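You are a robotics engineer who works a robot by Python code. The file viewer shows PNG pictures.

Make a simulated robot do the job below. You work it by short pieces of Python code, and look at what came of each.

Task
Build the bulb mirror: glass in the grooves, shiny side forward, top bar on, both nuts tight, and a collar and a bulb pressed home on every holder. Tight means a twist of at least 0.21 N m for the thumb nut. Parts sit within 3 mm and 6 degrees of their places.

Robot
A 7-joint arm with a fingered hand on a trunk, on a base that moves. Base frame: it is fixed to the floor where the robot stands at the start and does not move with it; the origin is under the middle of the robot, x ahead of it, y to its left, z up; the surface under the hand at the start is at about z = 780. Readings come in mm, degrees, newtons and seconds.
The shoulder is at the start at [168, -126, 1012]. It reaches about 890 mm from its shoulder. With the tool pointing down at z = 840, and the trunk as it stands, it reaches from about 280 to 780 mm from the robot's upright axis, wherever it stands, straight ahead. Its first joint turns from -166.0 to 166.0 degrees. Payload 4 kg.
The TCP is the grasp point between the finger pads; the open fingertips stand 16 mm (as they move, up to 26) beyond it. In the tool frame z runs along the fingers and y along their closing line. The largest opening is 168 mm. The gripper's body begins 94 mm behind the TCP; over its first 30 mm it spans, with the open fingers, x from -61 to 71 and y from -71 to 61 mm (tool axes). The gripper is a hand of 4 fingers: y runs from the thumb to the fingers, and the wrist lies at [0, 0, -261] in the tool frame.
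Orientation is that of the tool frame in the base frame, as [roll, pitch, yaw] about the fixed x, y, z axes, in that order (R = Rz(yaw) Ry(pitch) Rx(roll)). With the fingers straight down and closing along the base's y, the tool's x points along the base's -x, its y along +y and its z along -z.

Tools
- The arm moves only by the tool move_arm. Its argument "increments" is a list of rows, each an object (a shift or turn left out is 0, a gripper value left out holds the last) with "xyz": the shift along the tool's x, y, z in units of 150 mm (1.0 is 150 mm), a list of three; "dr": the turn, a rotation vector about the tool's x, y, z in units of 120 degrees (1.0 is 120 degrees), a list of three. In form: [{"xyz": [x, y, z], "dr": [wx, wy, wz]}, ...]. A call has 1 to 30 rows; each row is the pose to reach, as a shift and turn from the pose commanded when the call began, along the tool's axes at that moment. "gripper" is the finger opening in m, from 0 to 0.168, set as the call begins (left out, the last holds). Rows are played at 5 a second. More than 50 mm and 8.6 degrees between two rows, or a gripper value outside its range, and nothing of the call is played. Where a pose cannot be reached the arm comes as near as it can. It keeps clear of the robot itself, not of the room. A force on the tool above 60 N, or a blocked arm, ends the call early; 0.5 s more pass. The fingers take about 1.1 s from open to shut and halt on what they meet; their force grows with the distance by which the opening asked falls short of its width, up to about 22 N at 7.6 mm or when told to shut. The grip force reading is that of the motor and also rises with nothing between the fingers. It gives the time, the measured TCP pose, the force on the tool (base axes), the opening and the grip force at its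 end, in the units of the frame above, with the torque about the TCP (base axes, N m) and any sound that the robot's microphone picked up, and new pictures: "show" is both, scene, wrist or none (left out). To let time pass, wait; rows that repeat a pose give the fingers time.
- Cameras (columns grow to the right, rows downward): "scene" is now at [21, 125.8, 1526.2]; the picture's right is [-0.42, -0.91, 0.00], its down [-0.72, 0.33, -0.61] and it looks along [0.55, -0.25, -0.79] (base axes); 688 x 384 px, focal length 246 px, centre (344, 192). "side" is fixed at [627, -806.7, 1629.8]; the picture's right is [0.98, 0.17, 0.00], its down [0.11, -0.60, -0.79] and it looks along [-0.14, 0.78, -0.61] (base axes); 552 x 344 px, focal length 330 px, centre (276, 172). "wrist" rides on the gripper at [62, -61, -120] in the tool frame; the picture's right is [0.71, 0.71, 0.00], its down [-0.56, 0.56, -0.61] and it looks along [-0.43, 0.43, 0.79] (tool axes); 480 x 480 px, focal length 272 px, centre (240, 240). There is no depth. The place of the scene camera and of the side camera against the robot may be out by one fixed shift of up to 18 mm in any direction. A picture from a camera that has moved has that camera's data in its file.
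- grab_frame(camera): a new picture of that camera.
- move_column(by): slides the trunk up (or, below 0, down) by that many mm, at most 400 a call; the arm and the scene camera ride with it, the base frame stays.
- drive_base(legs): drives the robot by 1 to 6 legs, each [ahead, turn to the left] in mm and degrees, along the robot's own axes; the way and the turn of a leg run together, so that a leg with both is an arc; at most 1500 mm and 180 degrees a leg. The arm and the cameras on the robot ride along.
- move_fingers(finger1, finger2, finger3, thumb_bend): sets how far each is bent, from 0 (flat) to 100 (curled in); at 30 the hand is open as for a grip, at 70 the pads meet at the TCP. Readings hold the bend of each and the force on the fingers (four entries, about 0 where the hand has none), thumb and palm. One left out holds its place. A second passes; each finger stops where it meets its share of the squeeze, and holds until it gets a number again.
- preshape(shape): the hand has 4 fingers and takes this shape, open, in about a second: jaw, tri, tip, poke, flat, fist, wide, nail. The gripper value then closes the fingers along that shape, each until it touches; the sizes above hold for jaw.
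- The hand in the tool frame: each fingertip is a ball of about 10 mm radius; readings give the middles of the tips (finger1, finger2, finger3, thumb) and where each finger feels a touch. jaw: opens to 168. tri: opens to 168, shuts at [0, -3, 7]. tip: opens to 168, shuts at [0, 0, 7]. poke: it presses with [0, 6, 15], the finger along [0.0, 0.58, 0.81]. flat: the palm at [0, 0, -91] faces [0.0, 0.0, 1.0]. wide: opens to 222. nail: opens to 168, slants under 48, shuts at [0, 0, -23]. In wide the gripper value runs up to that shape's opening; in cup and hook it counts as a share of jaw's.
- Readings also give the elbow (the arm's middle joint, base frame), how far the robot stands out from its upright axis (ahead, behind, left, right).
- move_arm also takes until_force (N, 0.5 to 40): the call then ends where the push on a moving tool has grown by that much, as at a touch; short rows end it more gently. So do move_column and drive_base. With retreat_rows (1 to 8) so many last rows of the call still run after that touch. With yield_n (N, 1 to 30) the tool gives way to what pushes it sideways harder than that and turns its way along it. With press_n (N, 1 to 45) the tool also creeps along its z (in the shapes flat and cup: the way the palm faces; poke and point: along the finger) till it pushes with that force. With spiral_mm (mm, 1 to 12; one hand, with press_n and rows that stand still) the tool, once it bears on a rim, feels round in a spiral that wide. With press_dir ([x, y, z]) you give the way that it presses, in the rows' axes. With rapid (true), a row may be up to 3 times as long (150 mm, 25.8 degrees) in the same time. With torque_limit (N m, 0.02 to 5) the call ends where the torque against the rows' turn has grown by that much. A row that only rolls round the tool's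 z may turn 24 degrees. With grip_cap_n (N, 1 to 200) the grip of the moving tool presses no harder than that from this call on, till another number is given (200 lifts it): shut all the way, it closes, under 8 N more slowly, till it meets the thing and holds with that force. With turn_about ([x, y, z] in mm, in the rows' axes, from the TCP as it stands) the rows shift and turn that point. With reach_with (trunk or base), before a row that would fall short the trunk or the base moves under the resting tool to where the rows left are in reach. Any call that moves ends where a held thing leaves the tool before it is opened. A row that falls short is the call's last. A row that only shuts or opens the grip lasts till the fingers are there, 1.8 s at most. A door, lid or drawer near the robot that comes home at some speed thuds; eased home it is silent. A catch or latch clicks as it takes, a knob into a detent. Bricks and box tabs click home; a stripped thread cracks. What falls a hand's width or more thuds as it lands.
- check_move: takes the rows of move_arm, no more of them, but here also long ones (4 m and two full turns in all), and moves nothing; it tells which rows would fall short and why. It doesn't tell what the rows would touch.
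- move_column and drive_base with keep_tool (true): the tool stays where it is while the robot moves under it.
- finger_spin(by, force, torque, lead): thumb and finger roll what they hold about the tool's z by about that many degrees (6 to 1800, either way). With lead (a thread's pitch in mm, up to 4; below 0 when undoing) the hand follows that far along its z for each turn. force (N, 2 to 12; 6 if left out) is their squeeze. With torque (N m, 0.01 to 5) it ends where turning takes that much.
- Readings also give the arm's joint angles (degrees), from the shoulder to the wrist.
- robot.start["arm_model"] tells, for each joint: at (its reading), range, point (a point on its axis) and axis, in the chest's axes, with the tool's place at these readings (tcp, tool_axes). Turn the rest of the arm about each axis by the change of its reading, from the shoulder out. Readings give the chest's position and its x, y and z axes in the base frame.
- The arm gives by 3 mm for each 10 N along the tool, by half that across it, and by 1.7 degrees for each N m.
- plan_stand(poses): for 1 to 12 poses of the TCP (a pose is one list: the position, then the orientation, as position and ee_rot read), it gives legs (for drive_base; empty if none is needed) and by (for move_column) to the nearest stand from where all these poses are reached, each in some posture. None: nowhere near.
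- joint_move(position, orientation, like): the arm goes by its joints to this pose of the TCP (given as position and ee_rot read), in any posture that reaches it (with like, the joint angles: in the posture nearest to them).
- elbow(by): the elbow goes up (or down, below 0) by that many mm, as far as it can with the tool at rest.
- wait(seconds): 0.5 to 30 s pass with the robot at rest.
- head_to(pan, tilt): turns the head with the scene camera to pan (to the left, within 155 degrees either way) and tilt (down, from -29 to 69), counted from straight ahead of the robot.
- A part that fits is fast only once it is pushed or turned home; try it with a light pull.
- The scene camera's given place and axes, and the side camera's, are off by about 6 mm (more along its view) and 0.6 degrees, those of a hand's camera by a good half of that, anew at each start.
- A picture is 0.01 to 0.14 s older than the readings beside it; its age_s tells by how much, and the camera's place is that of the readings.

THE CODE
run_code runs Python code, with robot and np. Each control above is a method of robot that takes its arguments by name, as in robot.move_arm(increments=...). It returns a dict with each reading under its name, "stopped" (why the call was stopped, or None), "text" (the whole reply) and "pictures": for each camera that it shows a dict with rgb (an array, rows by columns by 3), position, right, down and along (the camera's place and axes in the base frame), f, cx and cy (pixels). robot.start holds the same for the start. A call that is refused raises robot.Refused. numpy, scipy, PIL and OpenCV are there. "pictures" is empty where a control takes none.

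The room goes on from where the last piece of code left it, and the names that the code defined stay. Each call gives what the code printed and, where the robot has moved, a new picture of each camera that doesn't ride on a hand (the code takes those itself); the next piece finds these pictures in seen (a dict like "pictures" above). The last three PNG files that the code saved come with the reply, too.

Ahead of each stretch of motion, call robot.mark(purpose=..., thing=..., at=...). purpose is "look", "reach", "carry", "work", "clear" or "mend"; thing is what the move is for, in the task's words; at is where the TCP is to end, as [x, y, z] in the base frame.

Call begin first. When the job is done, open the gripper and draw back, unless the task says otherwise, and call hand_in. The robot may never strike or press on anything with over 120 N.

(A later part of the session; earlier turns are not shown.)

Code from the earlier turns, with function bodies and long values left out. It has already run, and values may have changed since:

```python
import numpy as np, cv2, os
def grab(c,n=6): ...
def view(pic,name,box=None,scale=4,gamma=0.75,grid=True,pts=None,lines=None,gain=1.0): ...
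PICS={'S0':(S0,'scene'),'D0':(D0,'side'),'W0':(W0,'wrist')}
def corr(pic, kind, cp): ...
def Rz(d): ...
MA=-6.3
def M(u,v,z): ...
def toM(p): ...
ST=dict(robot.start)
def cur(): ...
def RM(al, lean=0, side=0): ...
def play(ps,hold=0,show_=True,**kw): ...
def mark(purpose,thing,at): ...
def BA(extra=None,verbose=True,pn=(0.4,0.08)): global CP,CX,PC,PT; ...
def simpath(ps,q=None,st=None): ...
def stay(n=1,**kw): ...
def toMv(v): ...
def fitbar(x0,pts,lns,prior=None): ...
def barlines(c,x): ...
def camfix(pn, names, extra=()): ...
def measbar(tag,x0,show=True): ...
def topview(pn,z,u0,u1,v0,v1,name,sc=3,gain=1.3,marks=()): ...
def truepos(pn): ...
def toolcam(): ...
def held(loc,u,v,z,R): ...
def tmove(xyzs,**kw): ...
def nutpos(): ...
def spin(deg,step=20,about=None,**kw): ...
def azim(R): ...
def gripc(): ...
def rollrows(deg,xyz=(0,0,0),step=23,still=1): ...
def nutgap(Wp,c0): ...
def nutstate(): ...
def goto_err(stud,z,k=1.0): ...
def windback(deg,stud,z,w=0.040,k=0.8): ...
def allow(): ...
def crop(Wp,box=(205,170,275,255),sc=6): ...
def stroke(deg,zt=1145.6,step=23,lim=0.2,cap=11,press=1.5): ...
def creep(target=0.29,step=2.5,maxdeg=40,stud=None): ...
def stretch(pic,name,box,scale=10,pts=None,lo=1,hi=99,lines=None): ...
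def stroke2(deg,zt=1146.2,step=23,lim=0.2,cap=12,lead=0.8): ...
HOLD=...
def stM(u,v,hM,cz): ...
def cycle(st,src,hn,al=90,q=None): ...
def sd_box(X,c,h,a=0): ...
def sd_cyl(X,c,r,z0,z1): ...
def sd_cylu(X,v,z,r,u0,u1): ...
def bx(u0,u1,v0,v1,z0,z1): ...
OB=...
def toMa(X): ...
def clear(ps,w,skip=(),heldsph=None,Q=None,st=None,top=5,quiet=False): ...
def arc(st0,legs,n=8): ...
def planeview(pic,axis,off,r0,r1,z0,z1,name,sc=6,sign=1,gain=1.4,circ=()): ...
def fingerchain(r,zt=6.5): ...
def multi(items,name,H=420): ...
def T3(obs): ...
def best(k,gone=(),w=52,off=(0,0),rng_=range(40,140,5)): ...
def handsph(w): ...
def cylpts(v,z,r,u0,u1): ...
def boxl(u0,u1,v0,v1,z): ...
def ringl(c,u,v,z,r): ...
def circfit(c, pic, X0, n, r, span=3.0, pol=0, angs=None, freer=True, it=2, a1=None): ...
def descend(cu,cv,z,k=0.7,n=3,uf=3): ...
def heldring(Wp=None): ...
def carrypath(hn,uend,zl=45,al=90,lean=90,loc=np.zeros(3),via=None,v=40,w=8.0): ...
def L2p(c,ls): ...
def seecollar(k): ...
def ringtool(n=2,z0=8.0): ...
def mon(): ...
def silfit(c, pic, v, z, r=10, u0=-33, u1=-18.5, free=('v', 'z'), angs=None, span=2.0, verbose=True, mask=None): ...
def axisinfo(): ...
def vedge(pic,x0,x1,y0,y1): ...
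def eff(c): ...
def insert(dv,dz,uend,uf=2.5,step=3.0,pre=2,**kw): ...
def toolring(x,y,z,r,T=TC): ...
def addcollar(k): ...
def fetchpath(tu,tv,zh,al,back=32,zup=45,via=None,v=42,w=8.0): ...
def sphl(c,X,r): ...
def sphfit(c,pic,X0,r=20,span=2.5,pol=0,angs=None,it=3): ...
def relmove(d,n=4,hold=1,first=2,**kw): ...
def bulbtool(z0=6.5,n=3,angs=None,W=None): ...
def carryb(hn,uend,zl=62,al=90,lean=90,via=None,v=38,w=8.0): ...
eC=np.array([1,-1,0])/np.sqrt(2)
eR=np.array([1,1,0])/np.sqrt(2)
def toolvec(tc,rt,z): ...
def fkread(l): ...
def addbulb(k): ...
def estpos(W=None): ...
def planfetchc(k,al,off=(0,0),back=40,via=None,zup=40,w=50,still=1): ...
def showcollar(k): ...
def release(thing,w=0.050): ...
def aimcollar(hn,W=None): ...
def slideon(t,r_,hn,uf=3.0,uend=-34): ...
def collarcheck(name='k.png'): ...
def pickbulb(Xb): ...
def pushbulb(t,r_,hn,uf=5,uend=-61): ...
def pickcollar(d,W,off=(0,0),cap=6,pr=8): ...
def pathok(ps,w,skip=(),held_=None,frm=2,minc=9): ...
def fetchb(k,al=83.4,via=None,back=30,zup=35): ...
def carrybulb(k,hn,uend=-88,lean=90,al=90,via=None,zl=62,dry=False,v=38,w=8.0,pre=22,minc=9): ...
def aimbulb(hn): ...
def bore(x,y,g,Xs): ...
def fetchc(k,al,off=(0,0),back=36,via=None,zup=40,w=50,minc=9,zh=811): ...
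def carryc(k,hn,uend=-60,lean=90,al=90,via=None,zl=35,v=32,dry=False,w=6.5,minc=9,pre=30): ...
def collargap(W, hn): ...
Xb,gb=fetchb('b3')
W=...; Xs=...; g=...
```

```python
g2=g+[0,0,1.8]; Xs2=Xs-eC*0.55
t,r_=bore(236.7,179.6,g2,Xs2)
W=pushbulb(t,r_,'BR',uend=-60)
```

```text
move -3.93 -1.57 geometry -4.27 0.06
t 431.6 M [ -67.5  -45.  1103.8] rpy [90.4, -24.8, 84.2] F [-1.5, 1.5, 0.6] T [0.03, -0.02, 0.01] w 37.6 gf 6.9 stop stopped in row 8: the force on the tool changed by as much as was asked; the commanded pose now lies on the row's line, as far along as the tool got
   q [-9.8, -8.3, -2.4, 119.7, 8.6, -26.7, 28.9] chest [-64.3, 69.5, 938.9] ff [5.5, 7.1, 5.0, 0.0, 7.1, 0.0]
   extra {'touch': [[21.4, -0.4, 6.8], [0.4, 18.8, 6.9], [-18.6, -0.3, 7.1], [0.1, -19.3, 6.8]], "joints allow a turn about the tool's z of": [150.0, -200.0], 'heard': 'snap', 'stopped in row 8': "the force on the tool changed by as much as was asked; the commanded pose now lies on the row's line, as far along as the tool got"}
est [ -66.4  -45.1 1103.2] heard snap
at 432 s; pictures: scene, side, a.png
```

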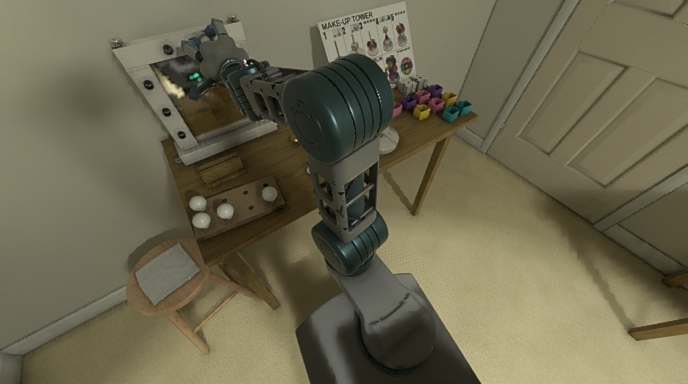

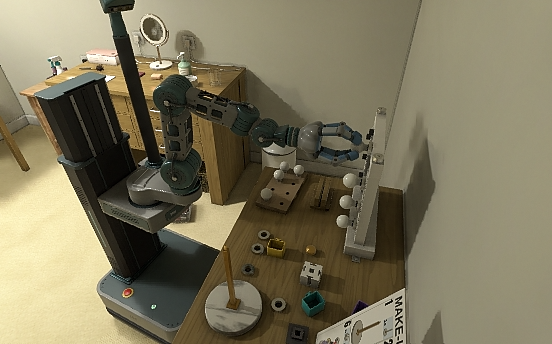

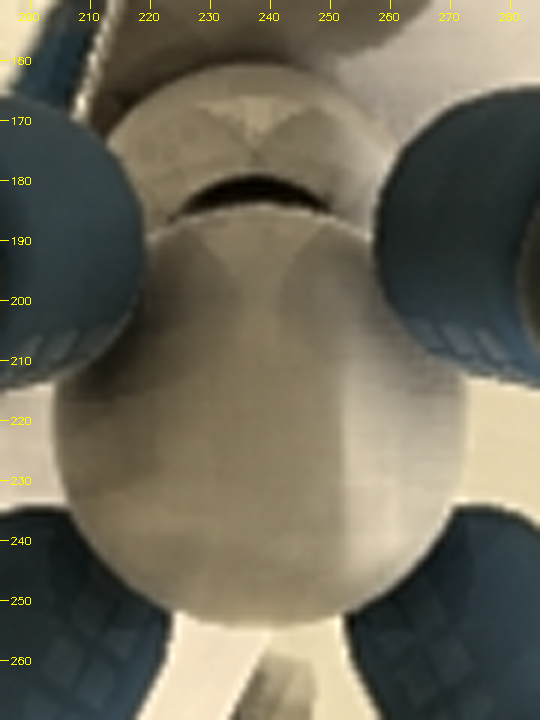

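```python
release('bulb',0.048); addbulb('BR')
d,W=fetchc('c5',99,off=(-4,-1),zh=843,zup=30,w=48)
c=corr(W,'wrist',CP); PICS['W40']=(W,'wrist')
view(W,'w2.png',box=(170,100,400,300),scale=4.5,gain=1.3,lines=L2p(c,boxl(-271.5,-219,-236,-198,819)+boxl(-271.5,-219,-236,-198,782)))
```

```text
released 47.5 [0.1, 0.1, 0.1, 0.1, 0.0, 0.0] None
clear [(11.6, 'ycup', 'tip', 13), (20.9, 'bulbBR', 'tip', 0), (26.2, 'yhook', 'tip', 13), (37.2, 'bulbR1', 'tip', 0), (37.4, 'c3', 'tip', 13), (44.8, 'table', 'tip', 13)]
17 J4max 129.0 J5 9.0 J6 -27.0 67.0 err 0.1
every row is in reach
t 436.7 M [-310.  -222.9  841.6] rpy [179.9, -0.3, 47.5] F [0.1, 0.8, 0.2] T [0.0, -0.01, 0.01] w 48.0 gf 0.0 stop None
   q [9.7, -4.0, 5.5, 111.0, -0.6, 63.3, 21.1] chest [-64.2, 69.4, 938.9] ff [0.0, 0.1, 0.0, 0.0, 0.0, 0.0]
   extra {"joints allow a turn about the tool's z of": [160.0, -200.0]}
c5 seen [-305.4 -222.8  791.7] 10.34 0.05 [-305.5 -222.8  791.7] 18.84 0.11 planned [-305.3 -224.1  789.6]
rel [ 3.5 -1. ] est [-309.  -222.4  840.1]
at 437 s; pictures: scene, side, w.png, w2.png
```

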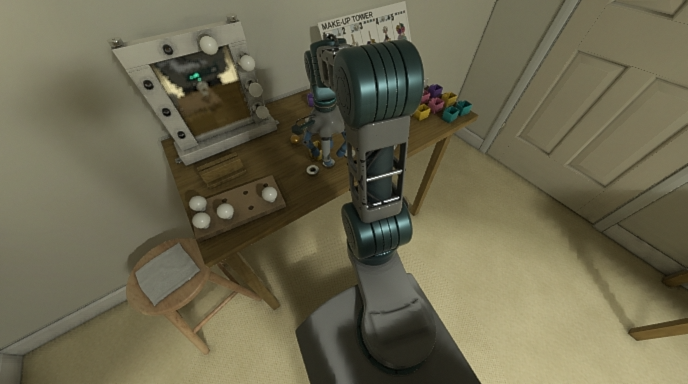

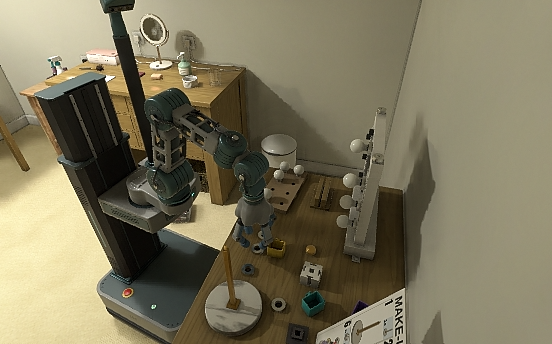

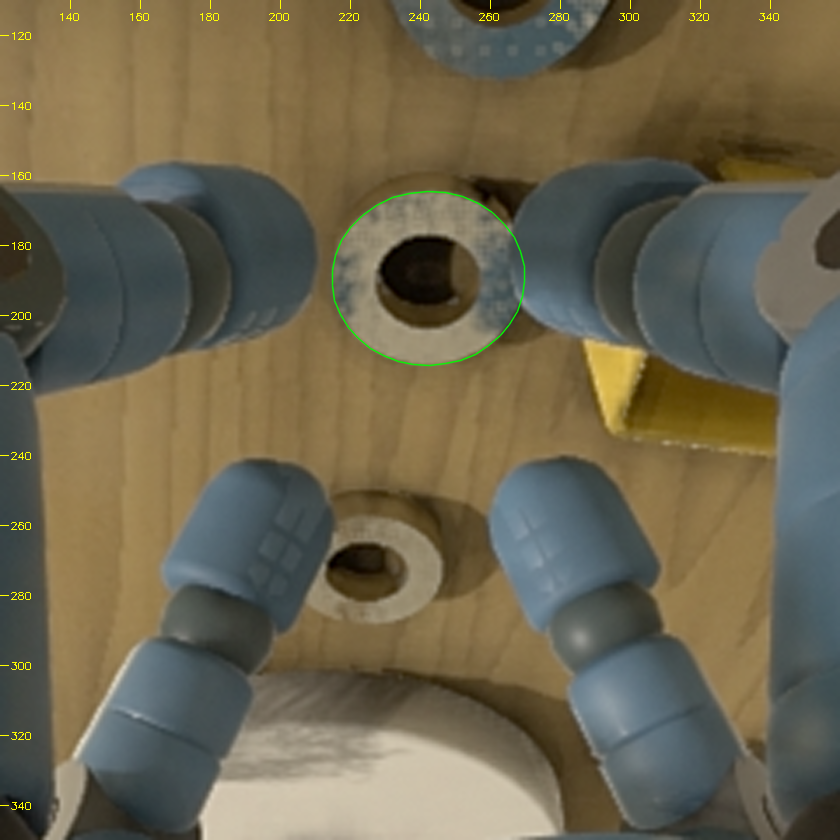

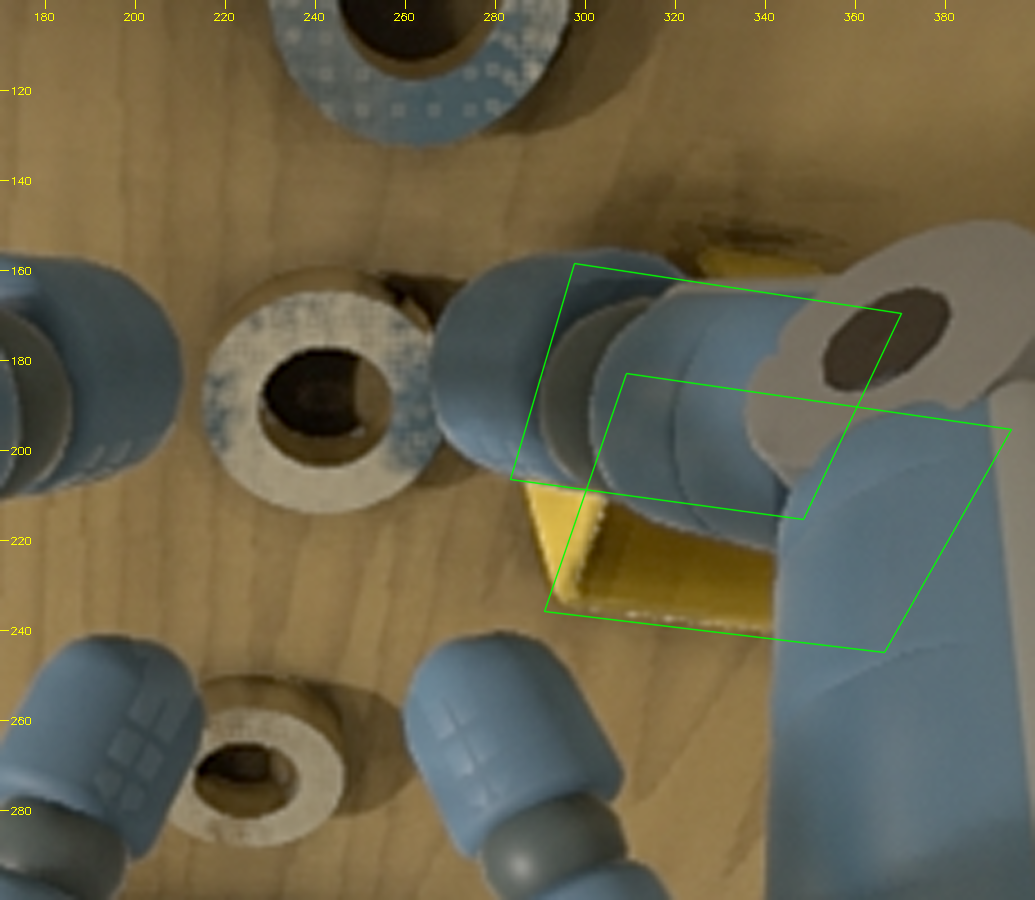

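```python
OB['ycup']=bx(-270,-219,-235,-198.5,780,818)
relmove(Rz(MA)@np.array([1.0,-0.8,-29]),n=4,hold=0,until_force=3)
d,W=showcollar('c5')
pe,Re=eff(corr(W,'wrist',CP))
for off in ((-2.5,-0.4),(-1.5,0)):
    clear([(pe+Rz(MA)@np.array([d[0]+off[0],d[1]+off[1],z-pe[2]]),Re) for z in (797,801,805,810)],48,skip=('table',),top=3)
```

```text
t 438.4 M [-308.1 -223.5  811.3] rpy [179.9, -0.3, 47.5] F [-0.2, -0.3, -0.6] T [0.0, -0.03, -0.04] w 48.0 gf 0.0 stop None
   q [9.6, -4.0, 7.9, 114.2, -0.5, 57.6, 21.0] chest [-64.2, 69.4, 938.9] ff [0.0, 0.1, 0.0, 0.0, 0.0, 0.1]
   extra {"joints allow a turn about the tool's z of": [160.0, -200.0]}
c5 seen [-304.5 -223.3  791.7] 10.32 0.0 [-304.5 -223.3  791.7] 18.82 0.1 planned [-305.3 -224.1  789.6]
rel [ 3.1 -0.8] est [-307.7 -222.7  810.7]
clear [(2.3, 'ycup', 'tip', 0), (3.4, 'c5', 'tip', 0), (5.6, 'c3', 'tip', 0)]
clear [(1.5, 'ycup', 'tip', 0), (4.0, 'c5', 'tip', 0), (5.8, 'c3', 'tip', 0)]
at 438 s; pictures: scene, side, w.png
```

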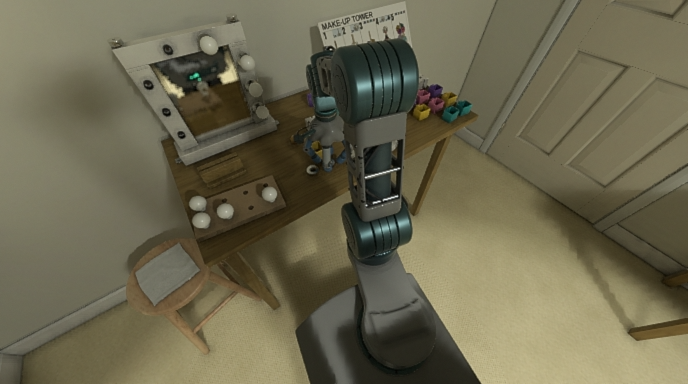

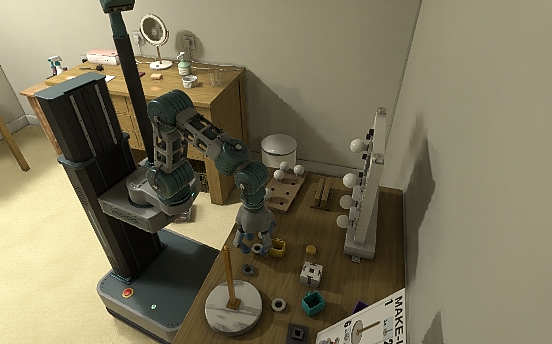

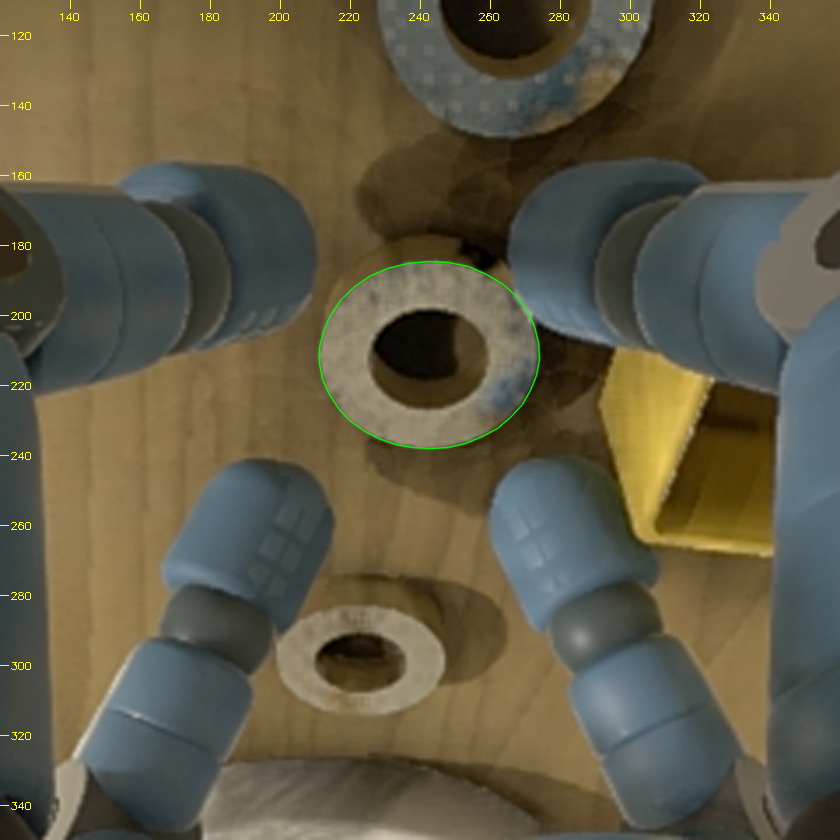

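```python
HOLD['BL']=(46.7,1104.3)
pickcollar(d,W,off=(-2.5,-0.6))
t=ST.get('touch')
if t and all(t) and min(ST['finger forces'][i] for i in (0,1,2,4))>2.5:
    ps=carryc('c5','BL',al=90,v=38,zl=50,uend=-58.5,minc=3)
    if not ST['stopped']: mv=aimcollar('BL')
```

```text
t 439.5 M [-308.9 -221.3  797.5] rpy [179.8, -0.3, 47.5] F [0.1, 0.3, 2.1] T [0.0, 0.0, -0.05] w 48.5 gf 0.0 stop None
   q [9.6, -4.0, 9.4, 115.5, -0.4, 54.8, 21.0] chest [-64.4, 69.5, 938.9] ff [0.3, 0.6, 0.7, 0.1, 0.8, 0.0]
   extra {'touch': [[35.0, -3.4, 17.9], [-5.0, 34.9, 17.9], [-34.9, -1.5, 16.6], [-3.5, -35.3, 18.1]], "joints allow a turn about the tool's z of": [160.0, -200.0]}
t 440.9 M [-308.8 -221.4  797.2] rpy [179.9, -0.5, 47.5] F [0.4, 0.1, 7.0] T [-0.03, 0.0, -0.04] w 34.1 gf 6.9 stop None
   q [9.6, -3.9, 9.5, 115.5, -0.5, 54.8, 21.1] chest [-64.6, 69.6, 938.9] ff [6.0, 9.3, 4.6, 0.0, 7.5, 0.1]
   extra {'mean force': [0.41, 0.32, 7.55], 'touch': [[18.0, -1.2, 8.5], [-0.2, 21.6, 11.2], [-18.5, 0.6, 7.8], [-1.6, -21.2, 9.9]], "joints allow a turn about the tool's z of": [160.0, -200.0]}
440.9 [-1.87  1.59  8.  ] 10.69 [-0.33  0.07  4.88] [-0.13 -0.13  4.47] [6.0, 9.3, 4.6, 0.0, 7.5, 0.1] [[18.0, -1.2, 8.5], [-0.2, 21.6, 11.2], [-18.5, 0.6, 7.8], [-1.6, -21.2, 9.9]] 34.1
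clear [(10.9, 'ycup', 'tip', 0), (23.5, 'bar', 'tip', 18), (24.3, 'nuts', 'tip', 18), (26.5, 'yhook', 'tip', 0), (29.3, 'bulbBR', 'tip', 13), (33.7, 'c3', 'tip', 0)]
22 J4max 126.0 J5 23.0 J6 -25.0 62.0 err 0.1
every row is in reach
t 445.6 M [ -56.3   45.  1100.6] rpy [89.8, -44.8, 83.6] F [-0.3, -0.1, -1.4] T [0.02, -0.03, -0.01] w 34.2 gf 3.5 stop None
   q [-26.1, -3.3, 4.2, 113.5, 22.1, -26.0, 54.9] chest [-64.2, 69.6, 938.9] ff [2.7, 3.0, 2.2, 0.0, 2.9, 0.0]
   extra {'touch': [[17.8, -0.2, 8.1], [-0.1, 18.7, 7.6], [-18.7, -0.5, 7.8], [-0.2, -17.6, 8.5]], "joints allow a turn about the tool's z of": [120.0, -230.0]}
est [ -55.4   46.6 1099.7] collar t,r -0.89 -0.24 0.08 holder t,r,z 0.1 3.31 21.4 0.09 by geometry 0.2 4.53 -> move 0.98 3.55 touch [[17.8, -0.2, 8.1], [-0.1, 18.7, 7.6], [-18.7, -0.5, 7.8], [-0.2, -17.6, 8.5]]
at 446 s; pictures: scene, side, w.png, c.png
```

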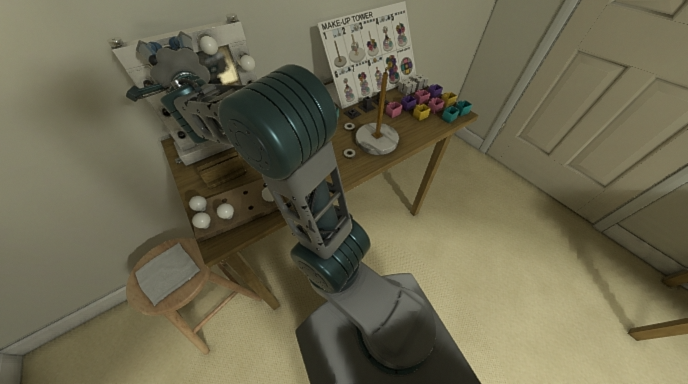

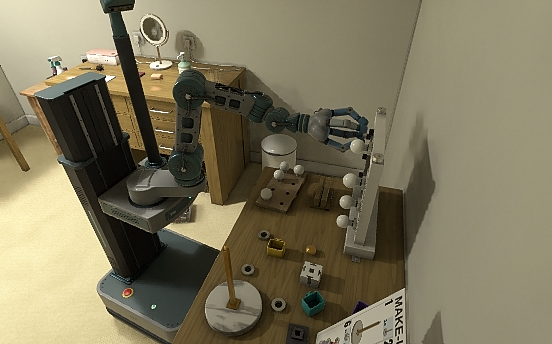

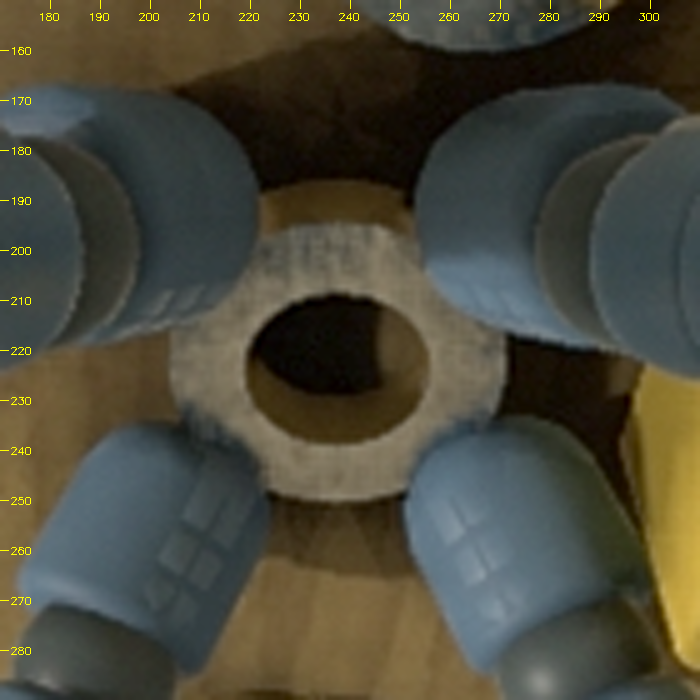

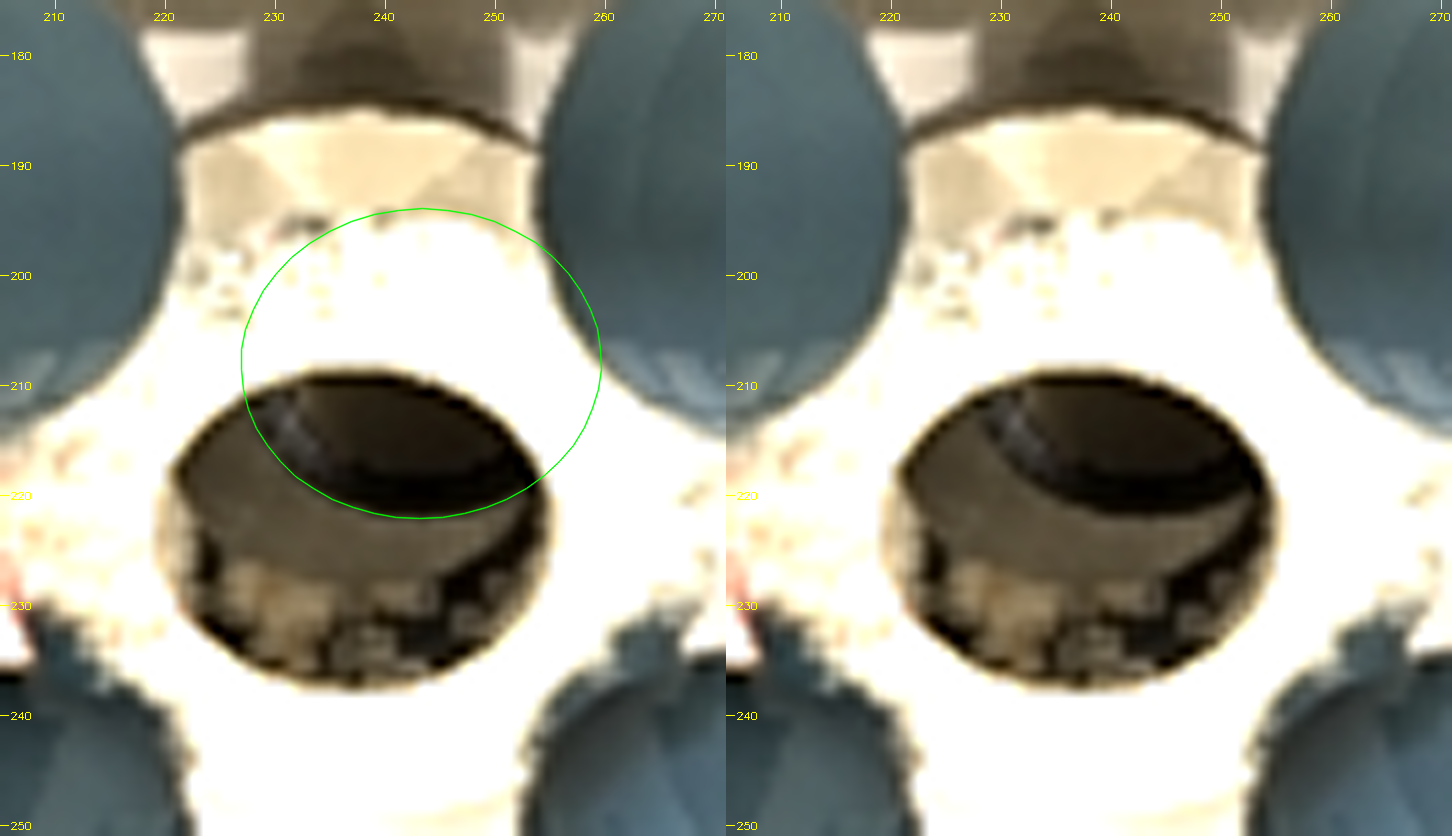

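```python
def slideon(t,r_,hn,uf=2.6,uend=-33,step=2.6,ax=None):
    mark('work','collar',M(-38,*HOLD[hn])); d=toMv(toolvec(t,r_,0))
    insert(d[1],d[2],uend,uf=uf,step=step)
    W=grab('wrist',4); print('est',estpos(W)); stretch(W,'a.png',(200,175,276,256),10,lo=0,hi=90); return W
W=slideon(0,3.4,'BL',uend=-32)
```

```text
t 448.4 M [ -35.2   46.  1103.7] rpy [89.8, -44.8, 83.6] F [-1.1, -0.4, 0.2] T [0.03, -0.03, -0.01] w 34.9 gf 2.9 stop stopped in row 11: the force on the tool changed by as much as was asked; the commanded pose now lies on the row's line, as far along as the tool got
   q [-25.1, -3.3, 7.9, 108.1, 20.7, -24.6, 53.7] chest [-64.4, 69.5, 938.9] ff [3.0, 3.1, 2.7, 0.0, 2.3, 0.0]
   extra {'touch': [[19.3, -0.7, 9.0], [-0.2, 18.0, 7.4], [-19.0, 0.0, 7.9], [-0.2, -17.7, 8.9]], "joints allow a turn about the tool's z of": [120.0, -230.0], 'stopped in row 11': "the force on the tool changed by as much as was asked; the commanded pose now lies on the row's line, as far along as the tool got"}
est [ -34.6   46.3 1104. ]
at 448 s; pictures: scene, side, a.png
```

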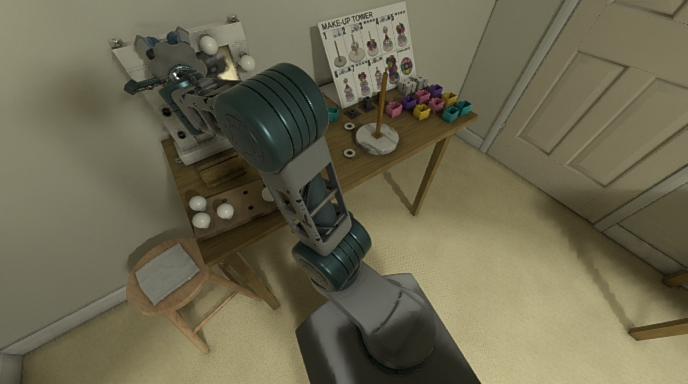

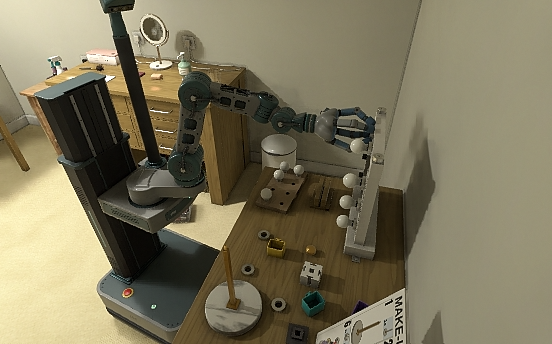

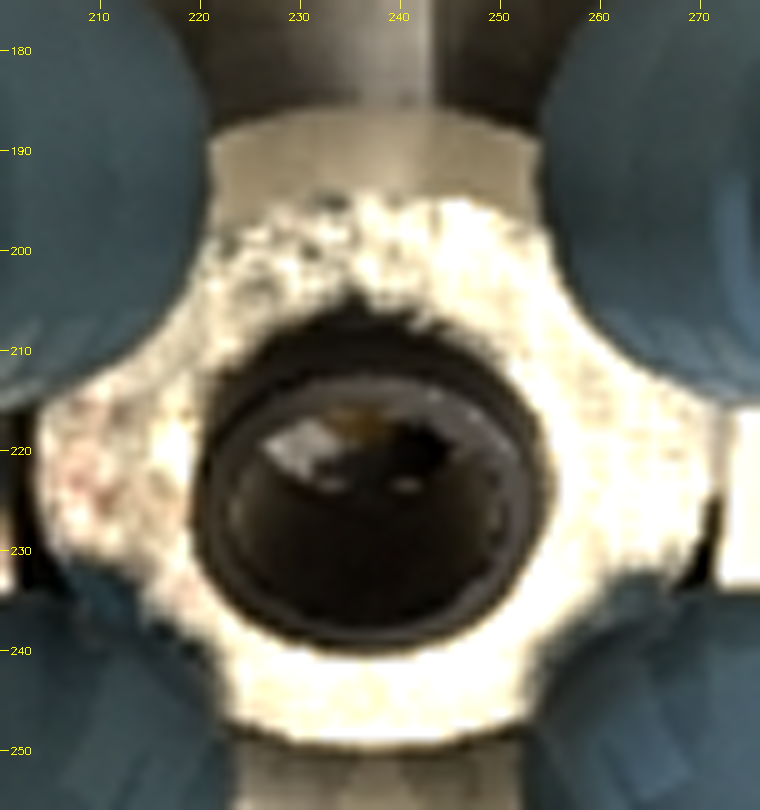

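```python
release('collar',0.054); addcollar('BL'); W=collarcheck(); collargap(W,'BL')
```

```text
released 55.2 [0.0, 0.0, 0.0, 0.0, 0.0, 0.0] None
collar r 18.83 offset t,r -0.55 -0.08 => gap about 0.8 res 0.1 0.1
at 450 s; pictures: scene, side, k.png
```

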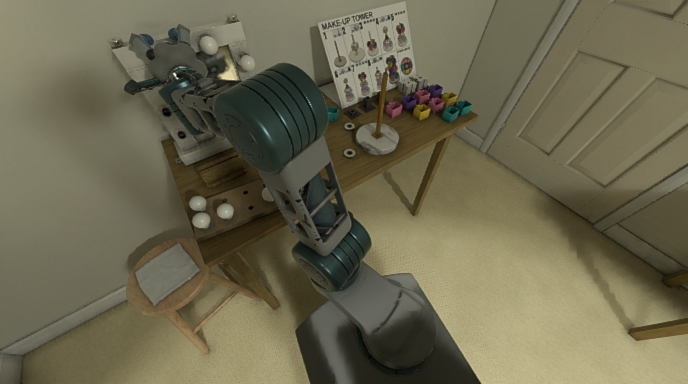

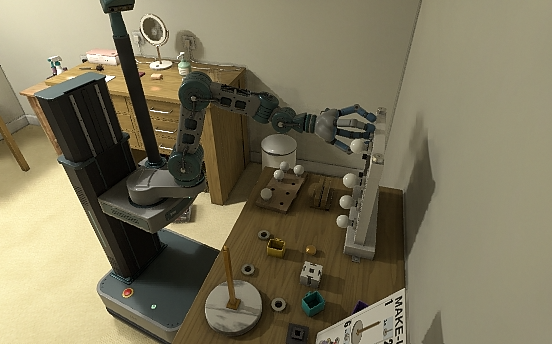

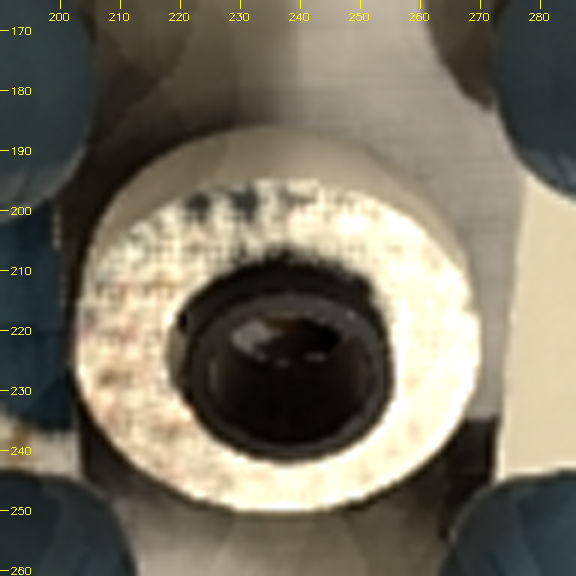

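```python
Xb,gb=fetchb('b7')
if np.linalg.norm(Xb-gb)<4:
    X0,X1=pickbulb(Xb)
    ps=carrybulb('b7','BL',al=90,uend=-86)
    if not ST['stopped']: g,Xs,W=aimbulb('BL')
```

```text
clear [(18.0, 'b7', 'tip', 14), (22.2, 'b8', 'tip', 14), (24.5, 'colBL', 'tip', 0), (25.2, 'hBL', 'tip', 0), (26.3, 'b4', 'tip', 14), (35.0, 'bar', 'tip', 0)]
17 J4max 117.0 J5 26.0 J6 -25.0 73.0 err 0.1
every row is in reach
t 453.4 M [-330.2  112.   868.2] rpy [-179.8, 0.1, 32.4] F [-0.2, 0.0, 0.4] T [-0.06, 0.0, 0.02] w 54.5 gf 0.0 stop None
   q [-31.3, -1.8, 3.2, 108.3, -0.3, 68.7, 74.9] chest [-64.2, 69.5, 938.9] ff [0.1, 0.0, 0.0, 0.0, 0.0, 0.0]
   extra {"joints allow a turn about the tool's z of": [110.0, -260.0]}
bulb in tool [ 1.2  0.9 41.4] 0.06 by geometry [ 0.9  0.2 41.5] est [-330.1  112.3  866.7]
t 454.6 M [-330.3  111.3  830. ] rpy [-179.8, 0.1, 32.4] F [-0.1, 0.2, -0.2] T [0.02, -0.01, -0.03] w 54.5 gf 0.0 stop None
   q [-31.3, -1.8, 5.9, 112.8, -0.3, 61.4, 74.9] chest [-64.3, 69.6, 938.9] ff [0.0, 0.0, 0.0, 0.0, 0.0, 0.0]
   extra {"joints allow a turn about the tool's z of": [110.0, -260.0]}
before [-0.1  0.6  4.2] 0.04
t 456.1 M [-330.2  111.2  830.1] rpy [-179.8, 0.0, 32.4] F [-0.3, -0.6, -0.6] T [-0.01, 0.02, 0.01] w 37.9 gf 8.5 stop None
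   q [-31.3, -1.8, 5.9, 112.9, -0.3, 61.4, 74.9] chest [-64.2, 69.5, 938.9] ff [7.1, 7.4, 7.1, 0.1, 7.3, 0.0]
   extra {'mean force': [-0.04, 0.05, 0.17], 'touch': [[18.8, 0.6, 5.6], [-0.7, 19.9, 7.4], [-20.1, -0.3, 5.8], [-0.4, -19.7, 6.2]], "joints allow a turn about the tool's z of": [110.0, -260.0]}
after [-0.2  0.8  3.6] 0.06
clear [(21.5, 'bar', 'held', 15), (28.4, 'tray', 'held', 0), (30.2, 'nuts', 'held', 15), (30.6, 'b8', 'tip', 0), (39.6, 'b4', 'tip', 0), (39.6, 'glass', 'held', 15)]
19 J4max 125.0 J5 27.0 J6 -26.0 71.0 err 0.1
every row is in reach
t 460.6 M [ -83.8   47.4 1105.2] rpy [90.1, -44.9, 83.3] F [0.7, -0.2, 0.1] T [-0.03, -0.03, 0.01] w 37.6 gf 7.8 stop None
   q [-27.0, -4.7, -1.7, 119.3, 24.6, -25.3, 56.0] chest [-64.2, 69.6, 938.9] ff [6.8, 6.9, 6.5, 0.0, 6.4, 0.0]
   extra {'touch': [[20.5, 0.5, 5.5], [0.0, 19.6, 5.4], [-19.4, -0.3, 5.9], [-0.3, -20.3, 5.9]], "joints allow a turn about the tool's z of": [120.0, -230.0]}
est [ -83.7   48.3 1104.4] stem t,r,z -0.92 0.16 43.0 0.11 holder by geometry -1.34 -0.07 49.7 touch [[20.5, 0.5, 5.5], [0.0, 19.6, 5.4], [-19.4, -0.3, 5.9], [-0.3, -20.3, 5.9]]
at 461 s; pictures: scene, side, w.png, c.png
```

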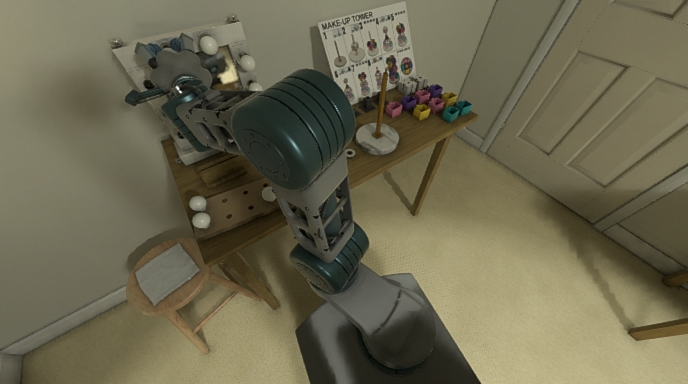

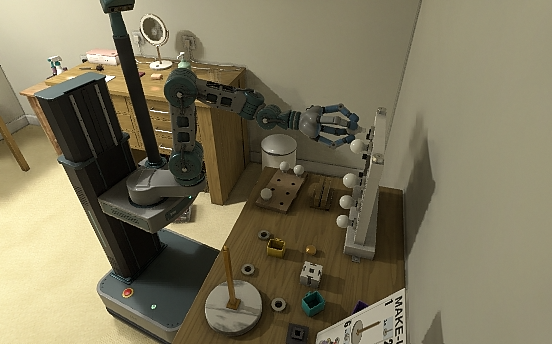

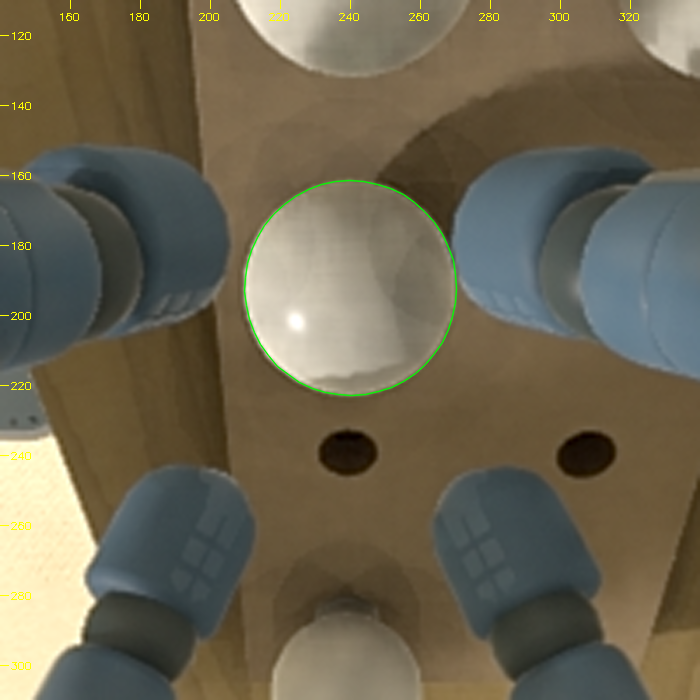

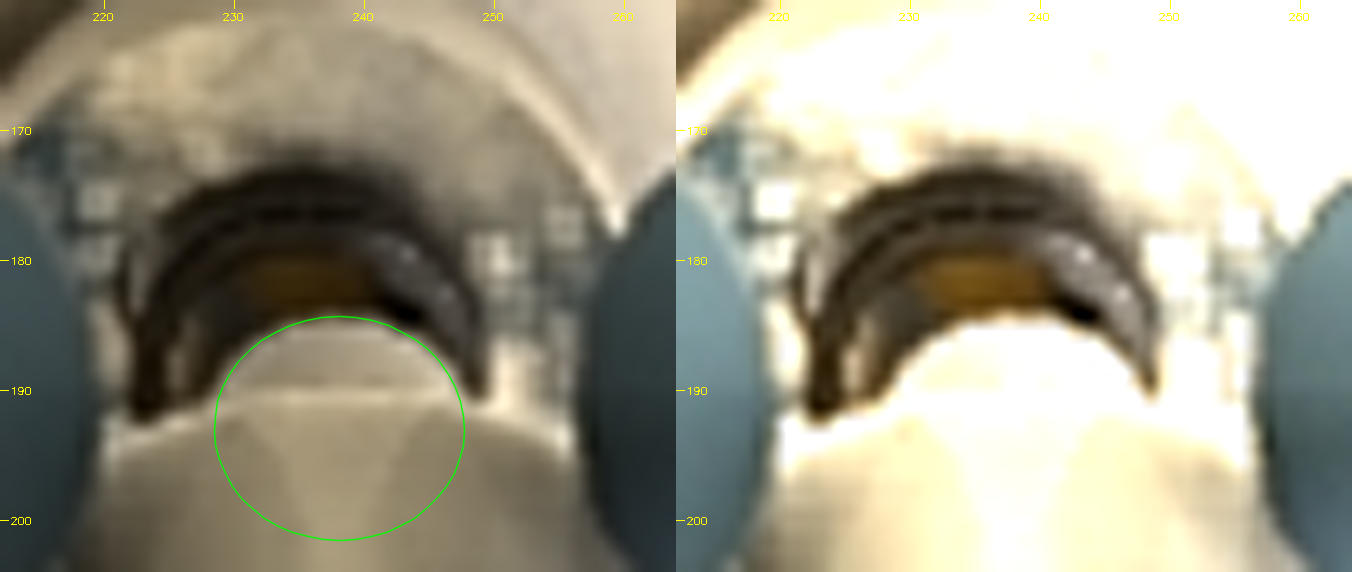

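```python
t,r_=bore(235.8,179.7,g+[0,0,2.6],Xs+eC*0.4)
W=pushbulb(t,r_,'BL',uend=-56)
```

```text
move -2.46 -1.56 geometry -0.82 -0.23
t 463.0 M [ -62.4   45.7 1102.4] rpy [90.0, -44.9, 83.4] F [-1.5, 0.5, 2.6] T [-0.01, 0.03, 0.01] w 38.3 gf 7.8 stop stopped in row 9: the force on the tool changed by as much as was asked; the commanded pose now lies on the row's line, as far along as the tool got
   q [-25.5, -4.6, 2.7, 114.7, 22.7, -25.5, 55.2] chest [-64.5, 69.6, 938.9] ff [8.2, 7.8, 6.6, 0.0, 6.5, 0.0]
   extra {'touch': [[20.7, -0.4, 5.9], [0.0, 20.5, 5.9], [-18.2, 0.1, 5.8], [0.2, -19.8, 5.4]], "joints allow a turn about the tool's z of": [120.0, -230.0], 'heard': 'snap', 'stopped in row 9': "the force on the tool changed by as much as was asked; the commanded pose now lies on the row's line, as far along as the tool got"}
est [ -61.6   46.1 1102.2] heard snap
at 463 s; pictures: scene, side, a.png
```

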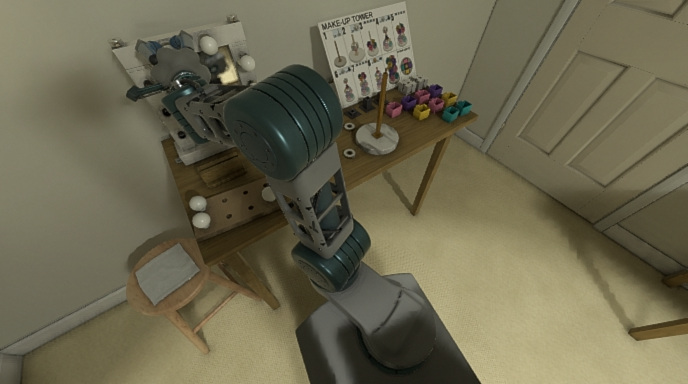

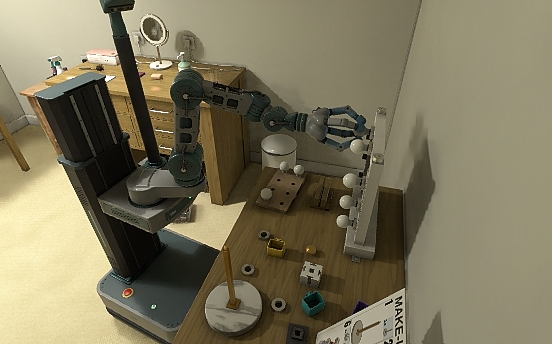

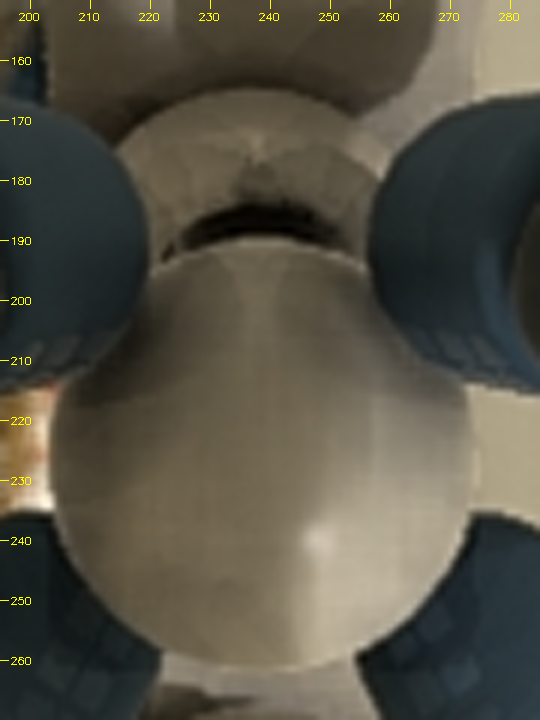

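```python
release('bulb',0.049); addbulb('BL')
s=toM(PT['c8'])+[0.6,1,0]
ps=fetchpath(s[0],s[1],813,110,back=40,zup=45,via=[(M(-185,-250,930),RM(107,8),45,8)]); pathok(ps,49,skip=('c8',),frm=3,minc=5)
with np.printoptions(precision=0,suppress=True,linewidth=150):
    for (p,R),q in zip(ps,simpath(ps)): print(toM(p),q)
print([x for x in clear(ps,49,quiet=True) if x[1] in('pole','board','cube','teal')])
```

```text
released 49.9 [0.0, 0.0, 0.0, 0.0, 0.0, 0.0] None
clear [(7.6, 'bulbBL', 'tip', 0), (11.6, 'disc', 'tip', 17), (14.2, 'bulbBR', 'tip', 1), (14.8, 'table', 'tip', 17), (16.5, 'teal', 'finger', 17), (26.6, 'bulbR1', 'tip', 4)]
21 J4max 124.0 J5 23.0 J6 -25.0 87.0 err 0.1
every row is in reach
[ -66.   44. 1103.] [-26.  -5.   1. 116.  23. -25.  55.   0.]
[ -79.   44. 1103.] [-26.  -5.  -1. 119.  23. -25.  55.   0.]
[ -95.   40. 1100.] [-26.  -5.  -5. 122.  23. -24.  55.   0.]
[-107.   24. 1091.] [-23.  -6.  -9. 124.  19. -18.  52.   0.]
[-115.   -3. 1075.] [-17.  -7. -13. 123.  12.  -7.  47.   0.]
[-123.  -31. 1059.] [-12.  -7. -14. 121.   6.   4.  44.   0.]
[-131.  -59. 1042.] [ -7.  -7. -13. 117.   1.  15.  41.   0.]
[-139.  -86. 1026.] [ -3.  -7. -11. 112.  -4.  25.  39.   0.]
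[-147. -114. 1010.] [  1.  -6.  -7. 107.  -8.  35.  37.   0.]
[-154. -142.  993.] [  4.  -5.  -2. 100. -12.  44.  35.   0.]
[-162. -170.  977.] [  7.  -4.   3.  93. -15.  53.  33.   0.]
[-170. -197.  961.] [  8.  -3.  10.  85. -16.  62.  31.   0.]
[-178. -225.  945.] [  9.  -2.  17.  77. -17.  71.  29.   0.]
[-184. -256.  927.] [ 10.  -1.  24.  69. -16.  78.  24.   0.]
[-186. -290.  909.] [ 12.  -0.  29.  64. -14.  81.  19.   0.]
[-187. -327.  890.] [ 14.   1.  35.  58. -13.  83.  15.   0.]
[-188. -362.  871.] [ 16.   2.  42.  50. -11.  86.   9.   0.]
[-189. -383.  852.] [17.  1. 47. 47. -3. 87.  0.  0.]
[-189. -388.  832.] [17.  1. 48. 49. -0. 84. -2.  0.]
[-189. -388.  818.] [17.  1. 48. 51. -0. 81. -2.  0.]
[-189. -388.  813.] [17.  1. 48. 52. -0. 80. -2.  0.]
[(16.5, 'teal', 'finger', 20), (27.9, 'cube', 'finger', 20), (53.9, 'board', 'finger', 18), (63.7, 'pole', 'finger', 16)]
at 464 s; pictures: scene, side
```

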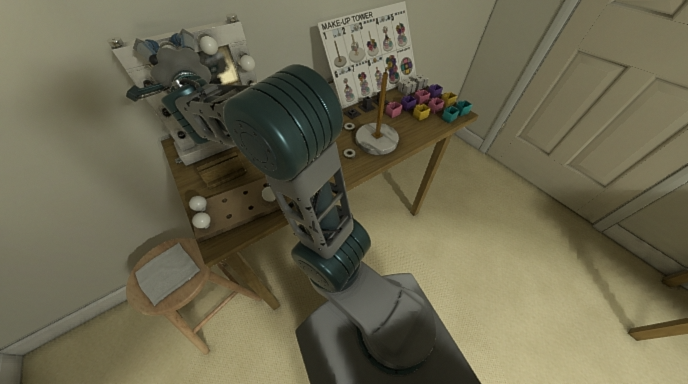

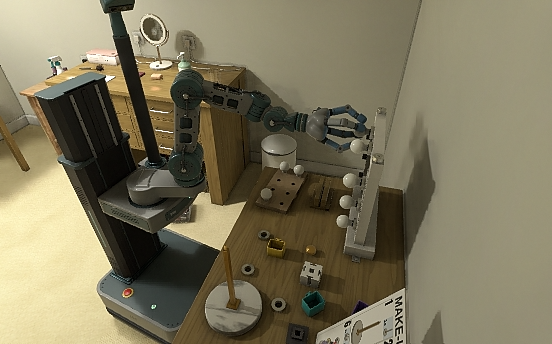

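```python
ps=fetchpath(s[0],s[1],813,110,back=58,zup=42,via=[(M(-205,-240,915),RM(108,0),45,8.2)]); pathok(ps,50,skip=('c8',),frm=3,minc=9)
mark('reach','collar',M(s[0],s[1],797.5)); play(ps,hold=1); d,W=showcollar('c8')
```

```text
clear [(11.4, 'disc', 'tip', 19), (14.8, 'table', 'tip', 19), (16.3, 'teal', 'finger', 19), (21.6, 'bulbBL', 'tip', 0), (27.6, 'cube', 'finger', 19), (31.9, 'bulbBR', 'tip', 2)]
23 J4max 128.0 J5 24.0 J6 -26.0 86.0 err 0.1
every row is in reach
t 469.1 M [-192.6 -387.9  813.4] rpy [-179.8, -0.2, 58.7] F [-0.7, -0.2, 0.8] T [0.03, -0.02, -0.01] w 50.0 gf 0.1 stop None
   q [17.1, 0.7, 47.5, 53.1, -0.9, 79.5, -1.9] chest [-64.2, 69.3, 938.9] ff [0.0, 0.1, 0.0, 0.0, 0.0, 0.0]
   extra {"joints allow a turn about the tool's z of": [220.0, -210.0]}
c8 seen [-189.2 -388.6  791.7] 10.35 0.08 [-189.2 -388.6  791.7] 18.9 0.1 planned [-189.8 -389.2  789.6]
rel [ 1.3 -1.2] est [-191.3 -387.7  811.7]
at 469 s; pictures: scene, side, w.png
```

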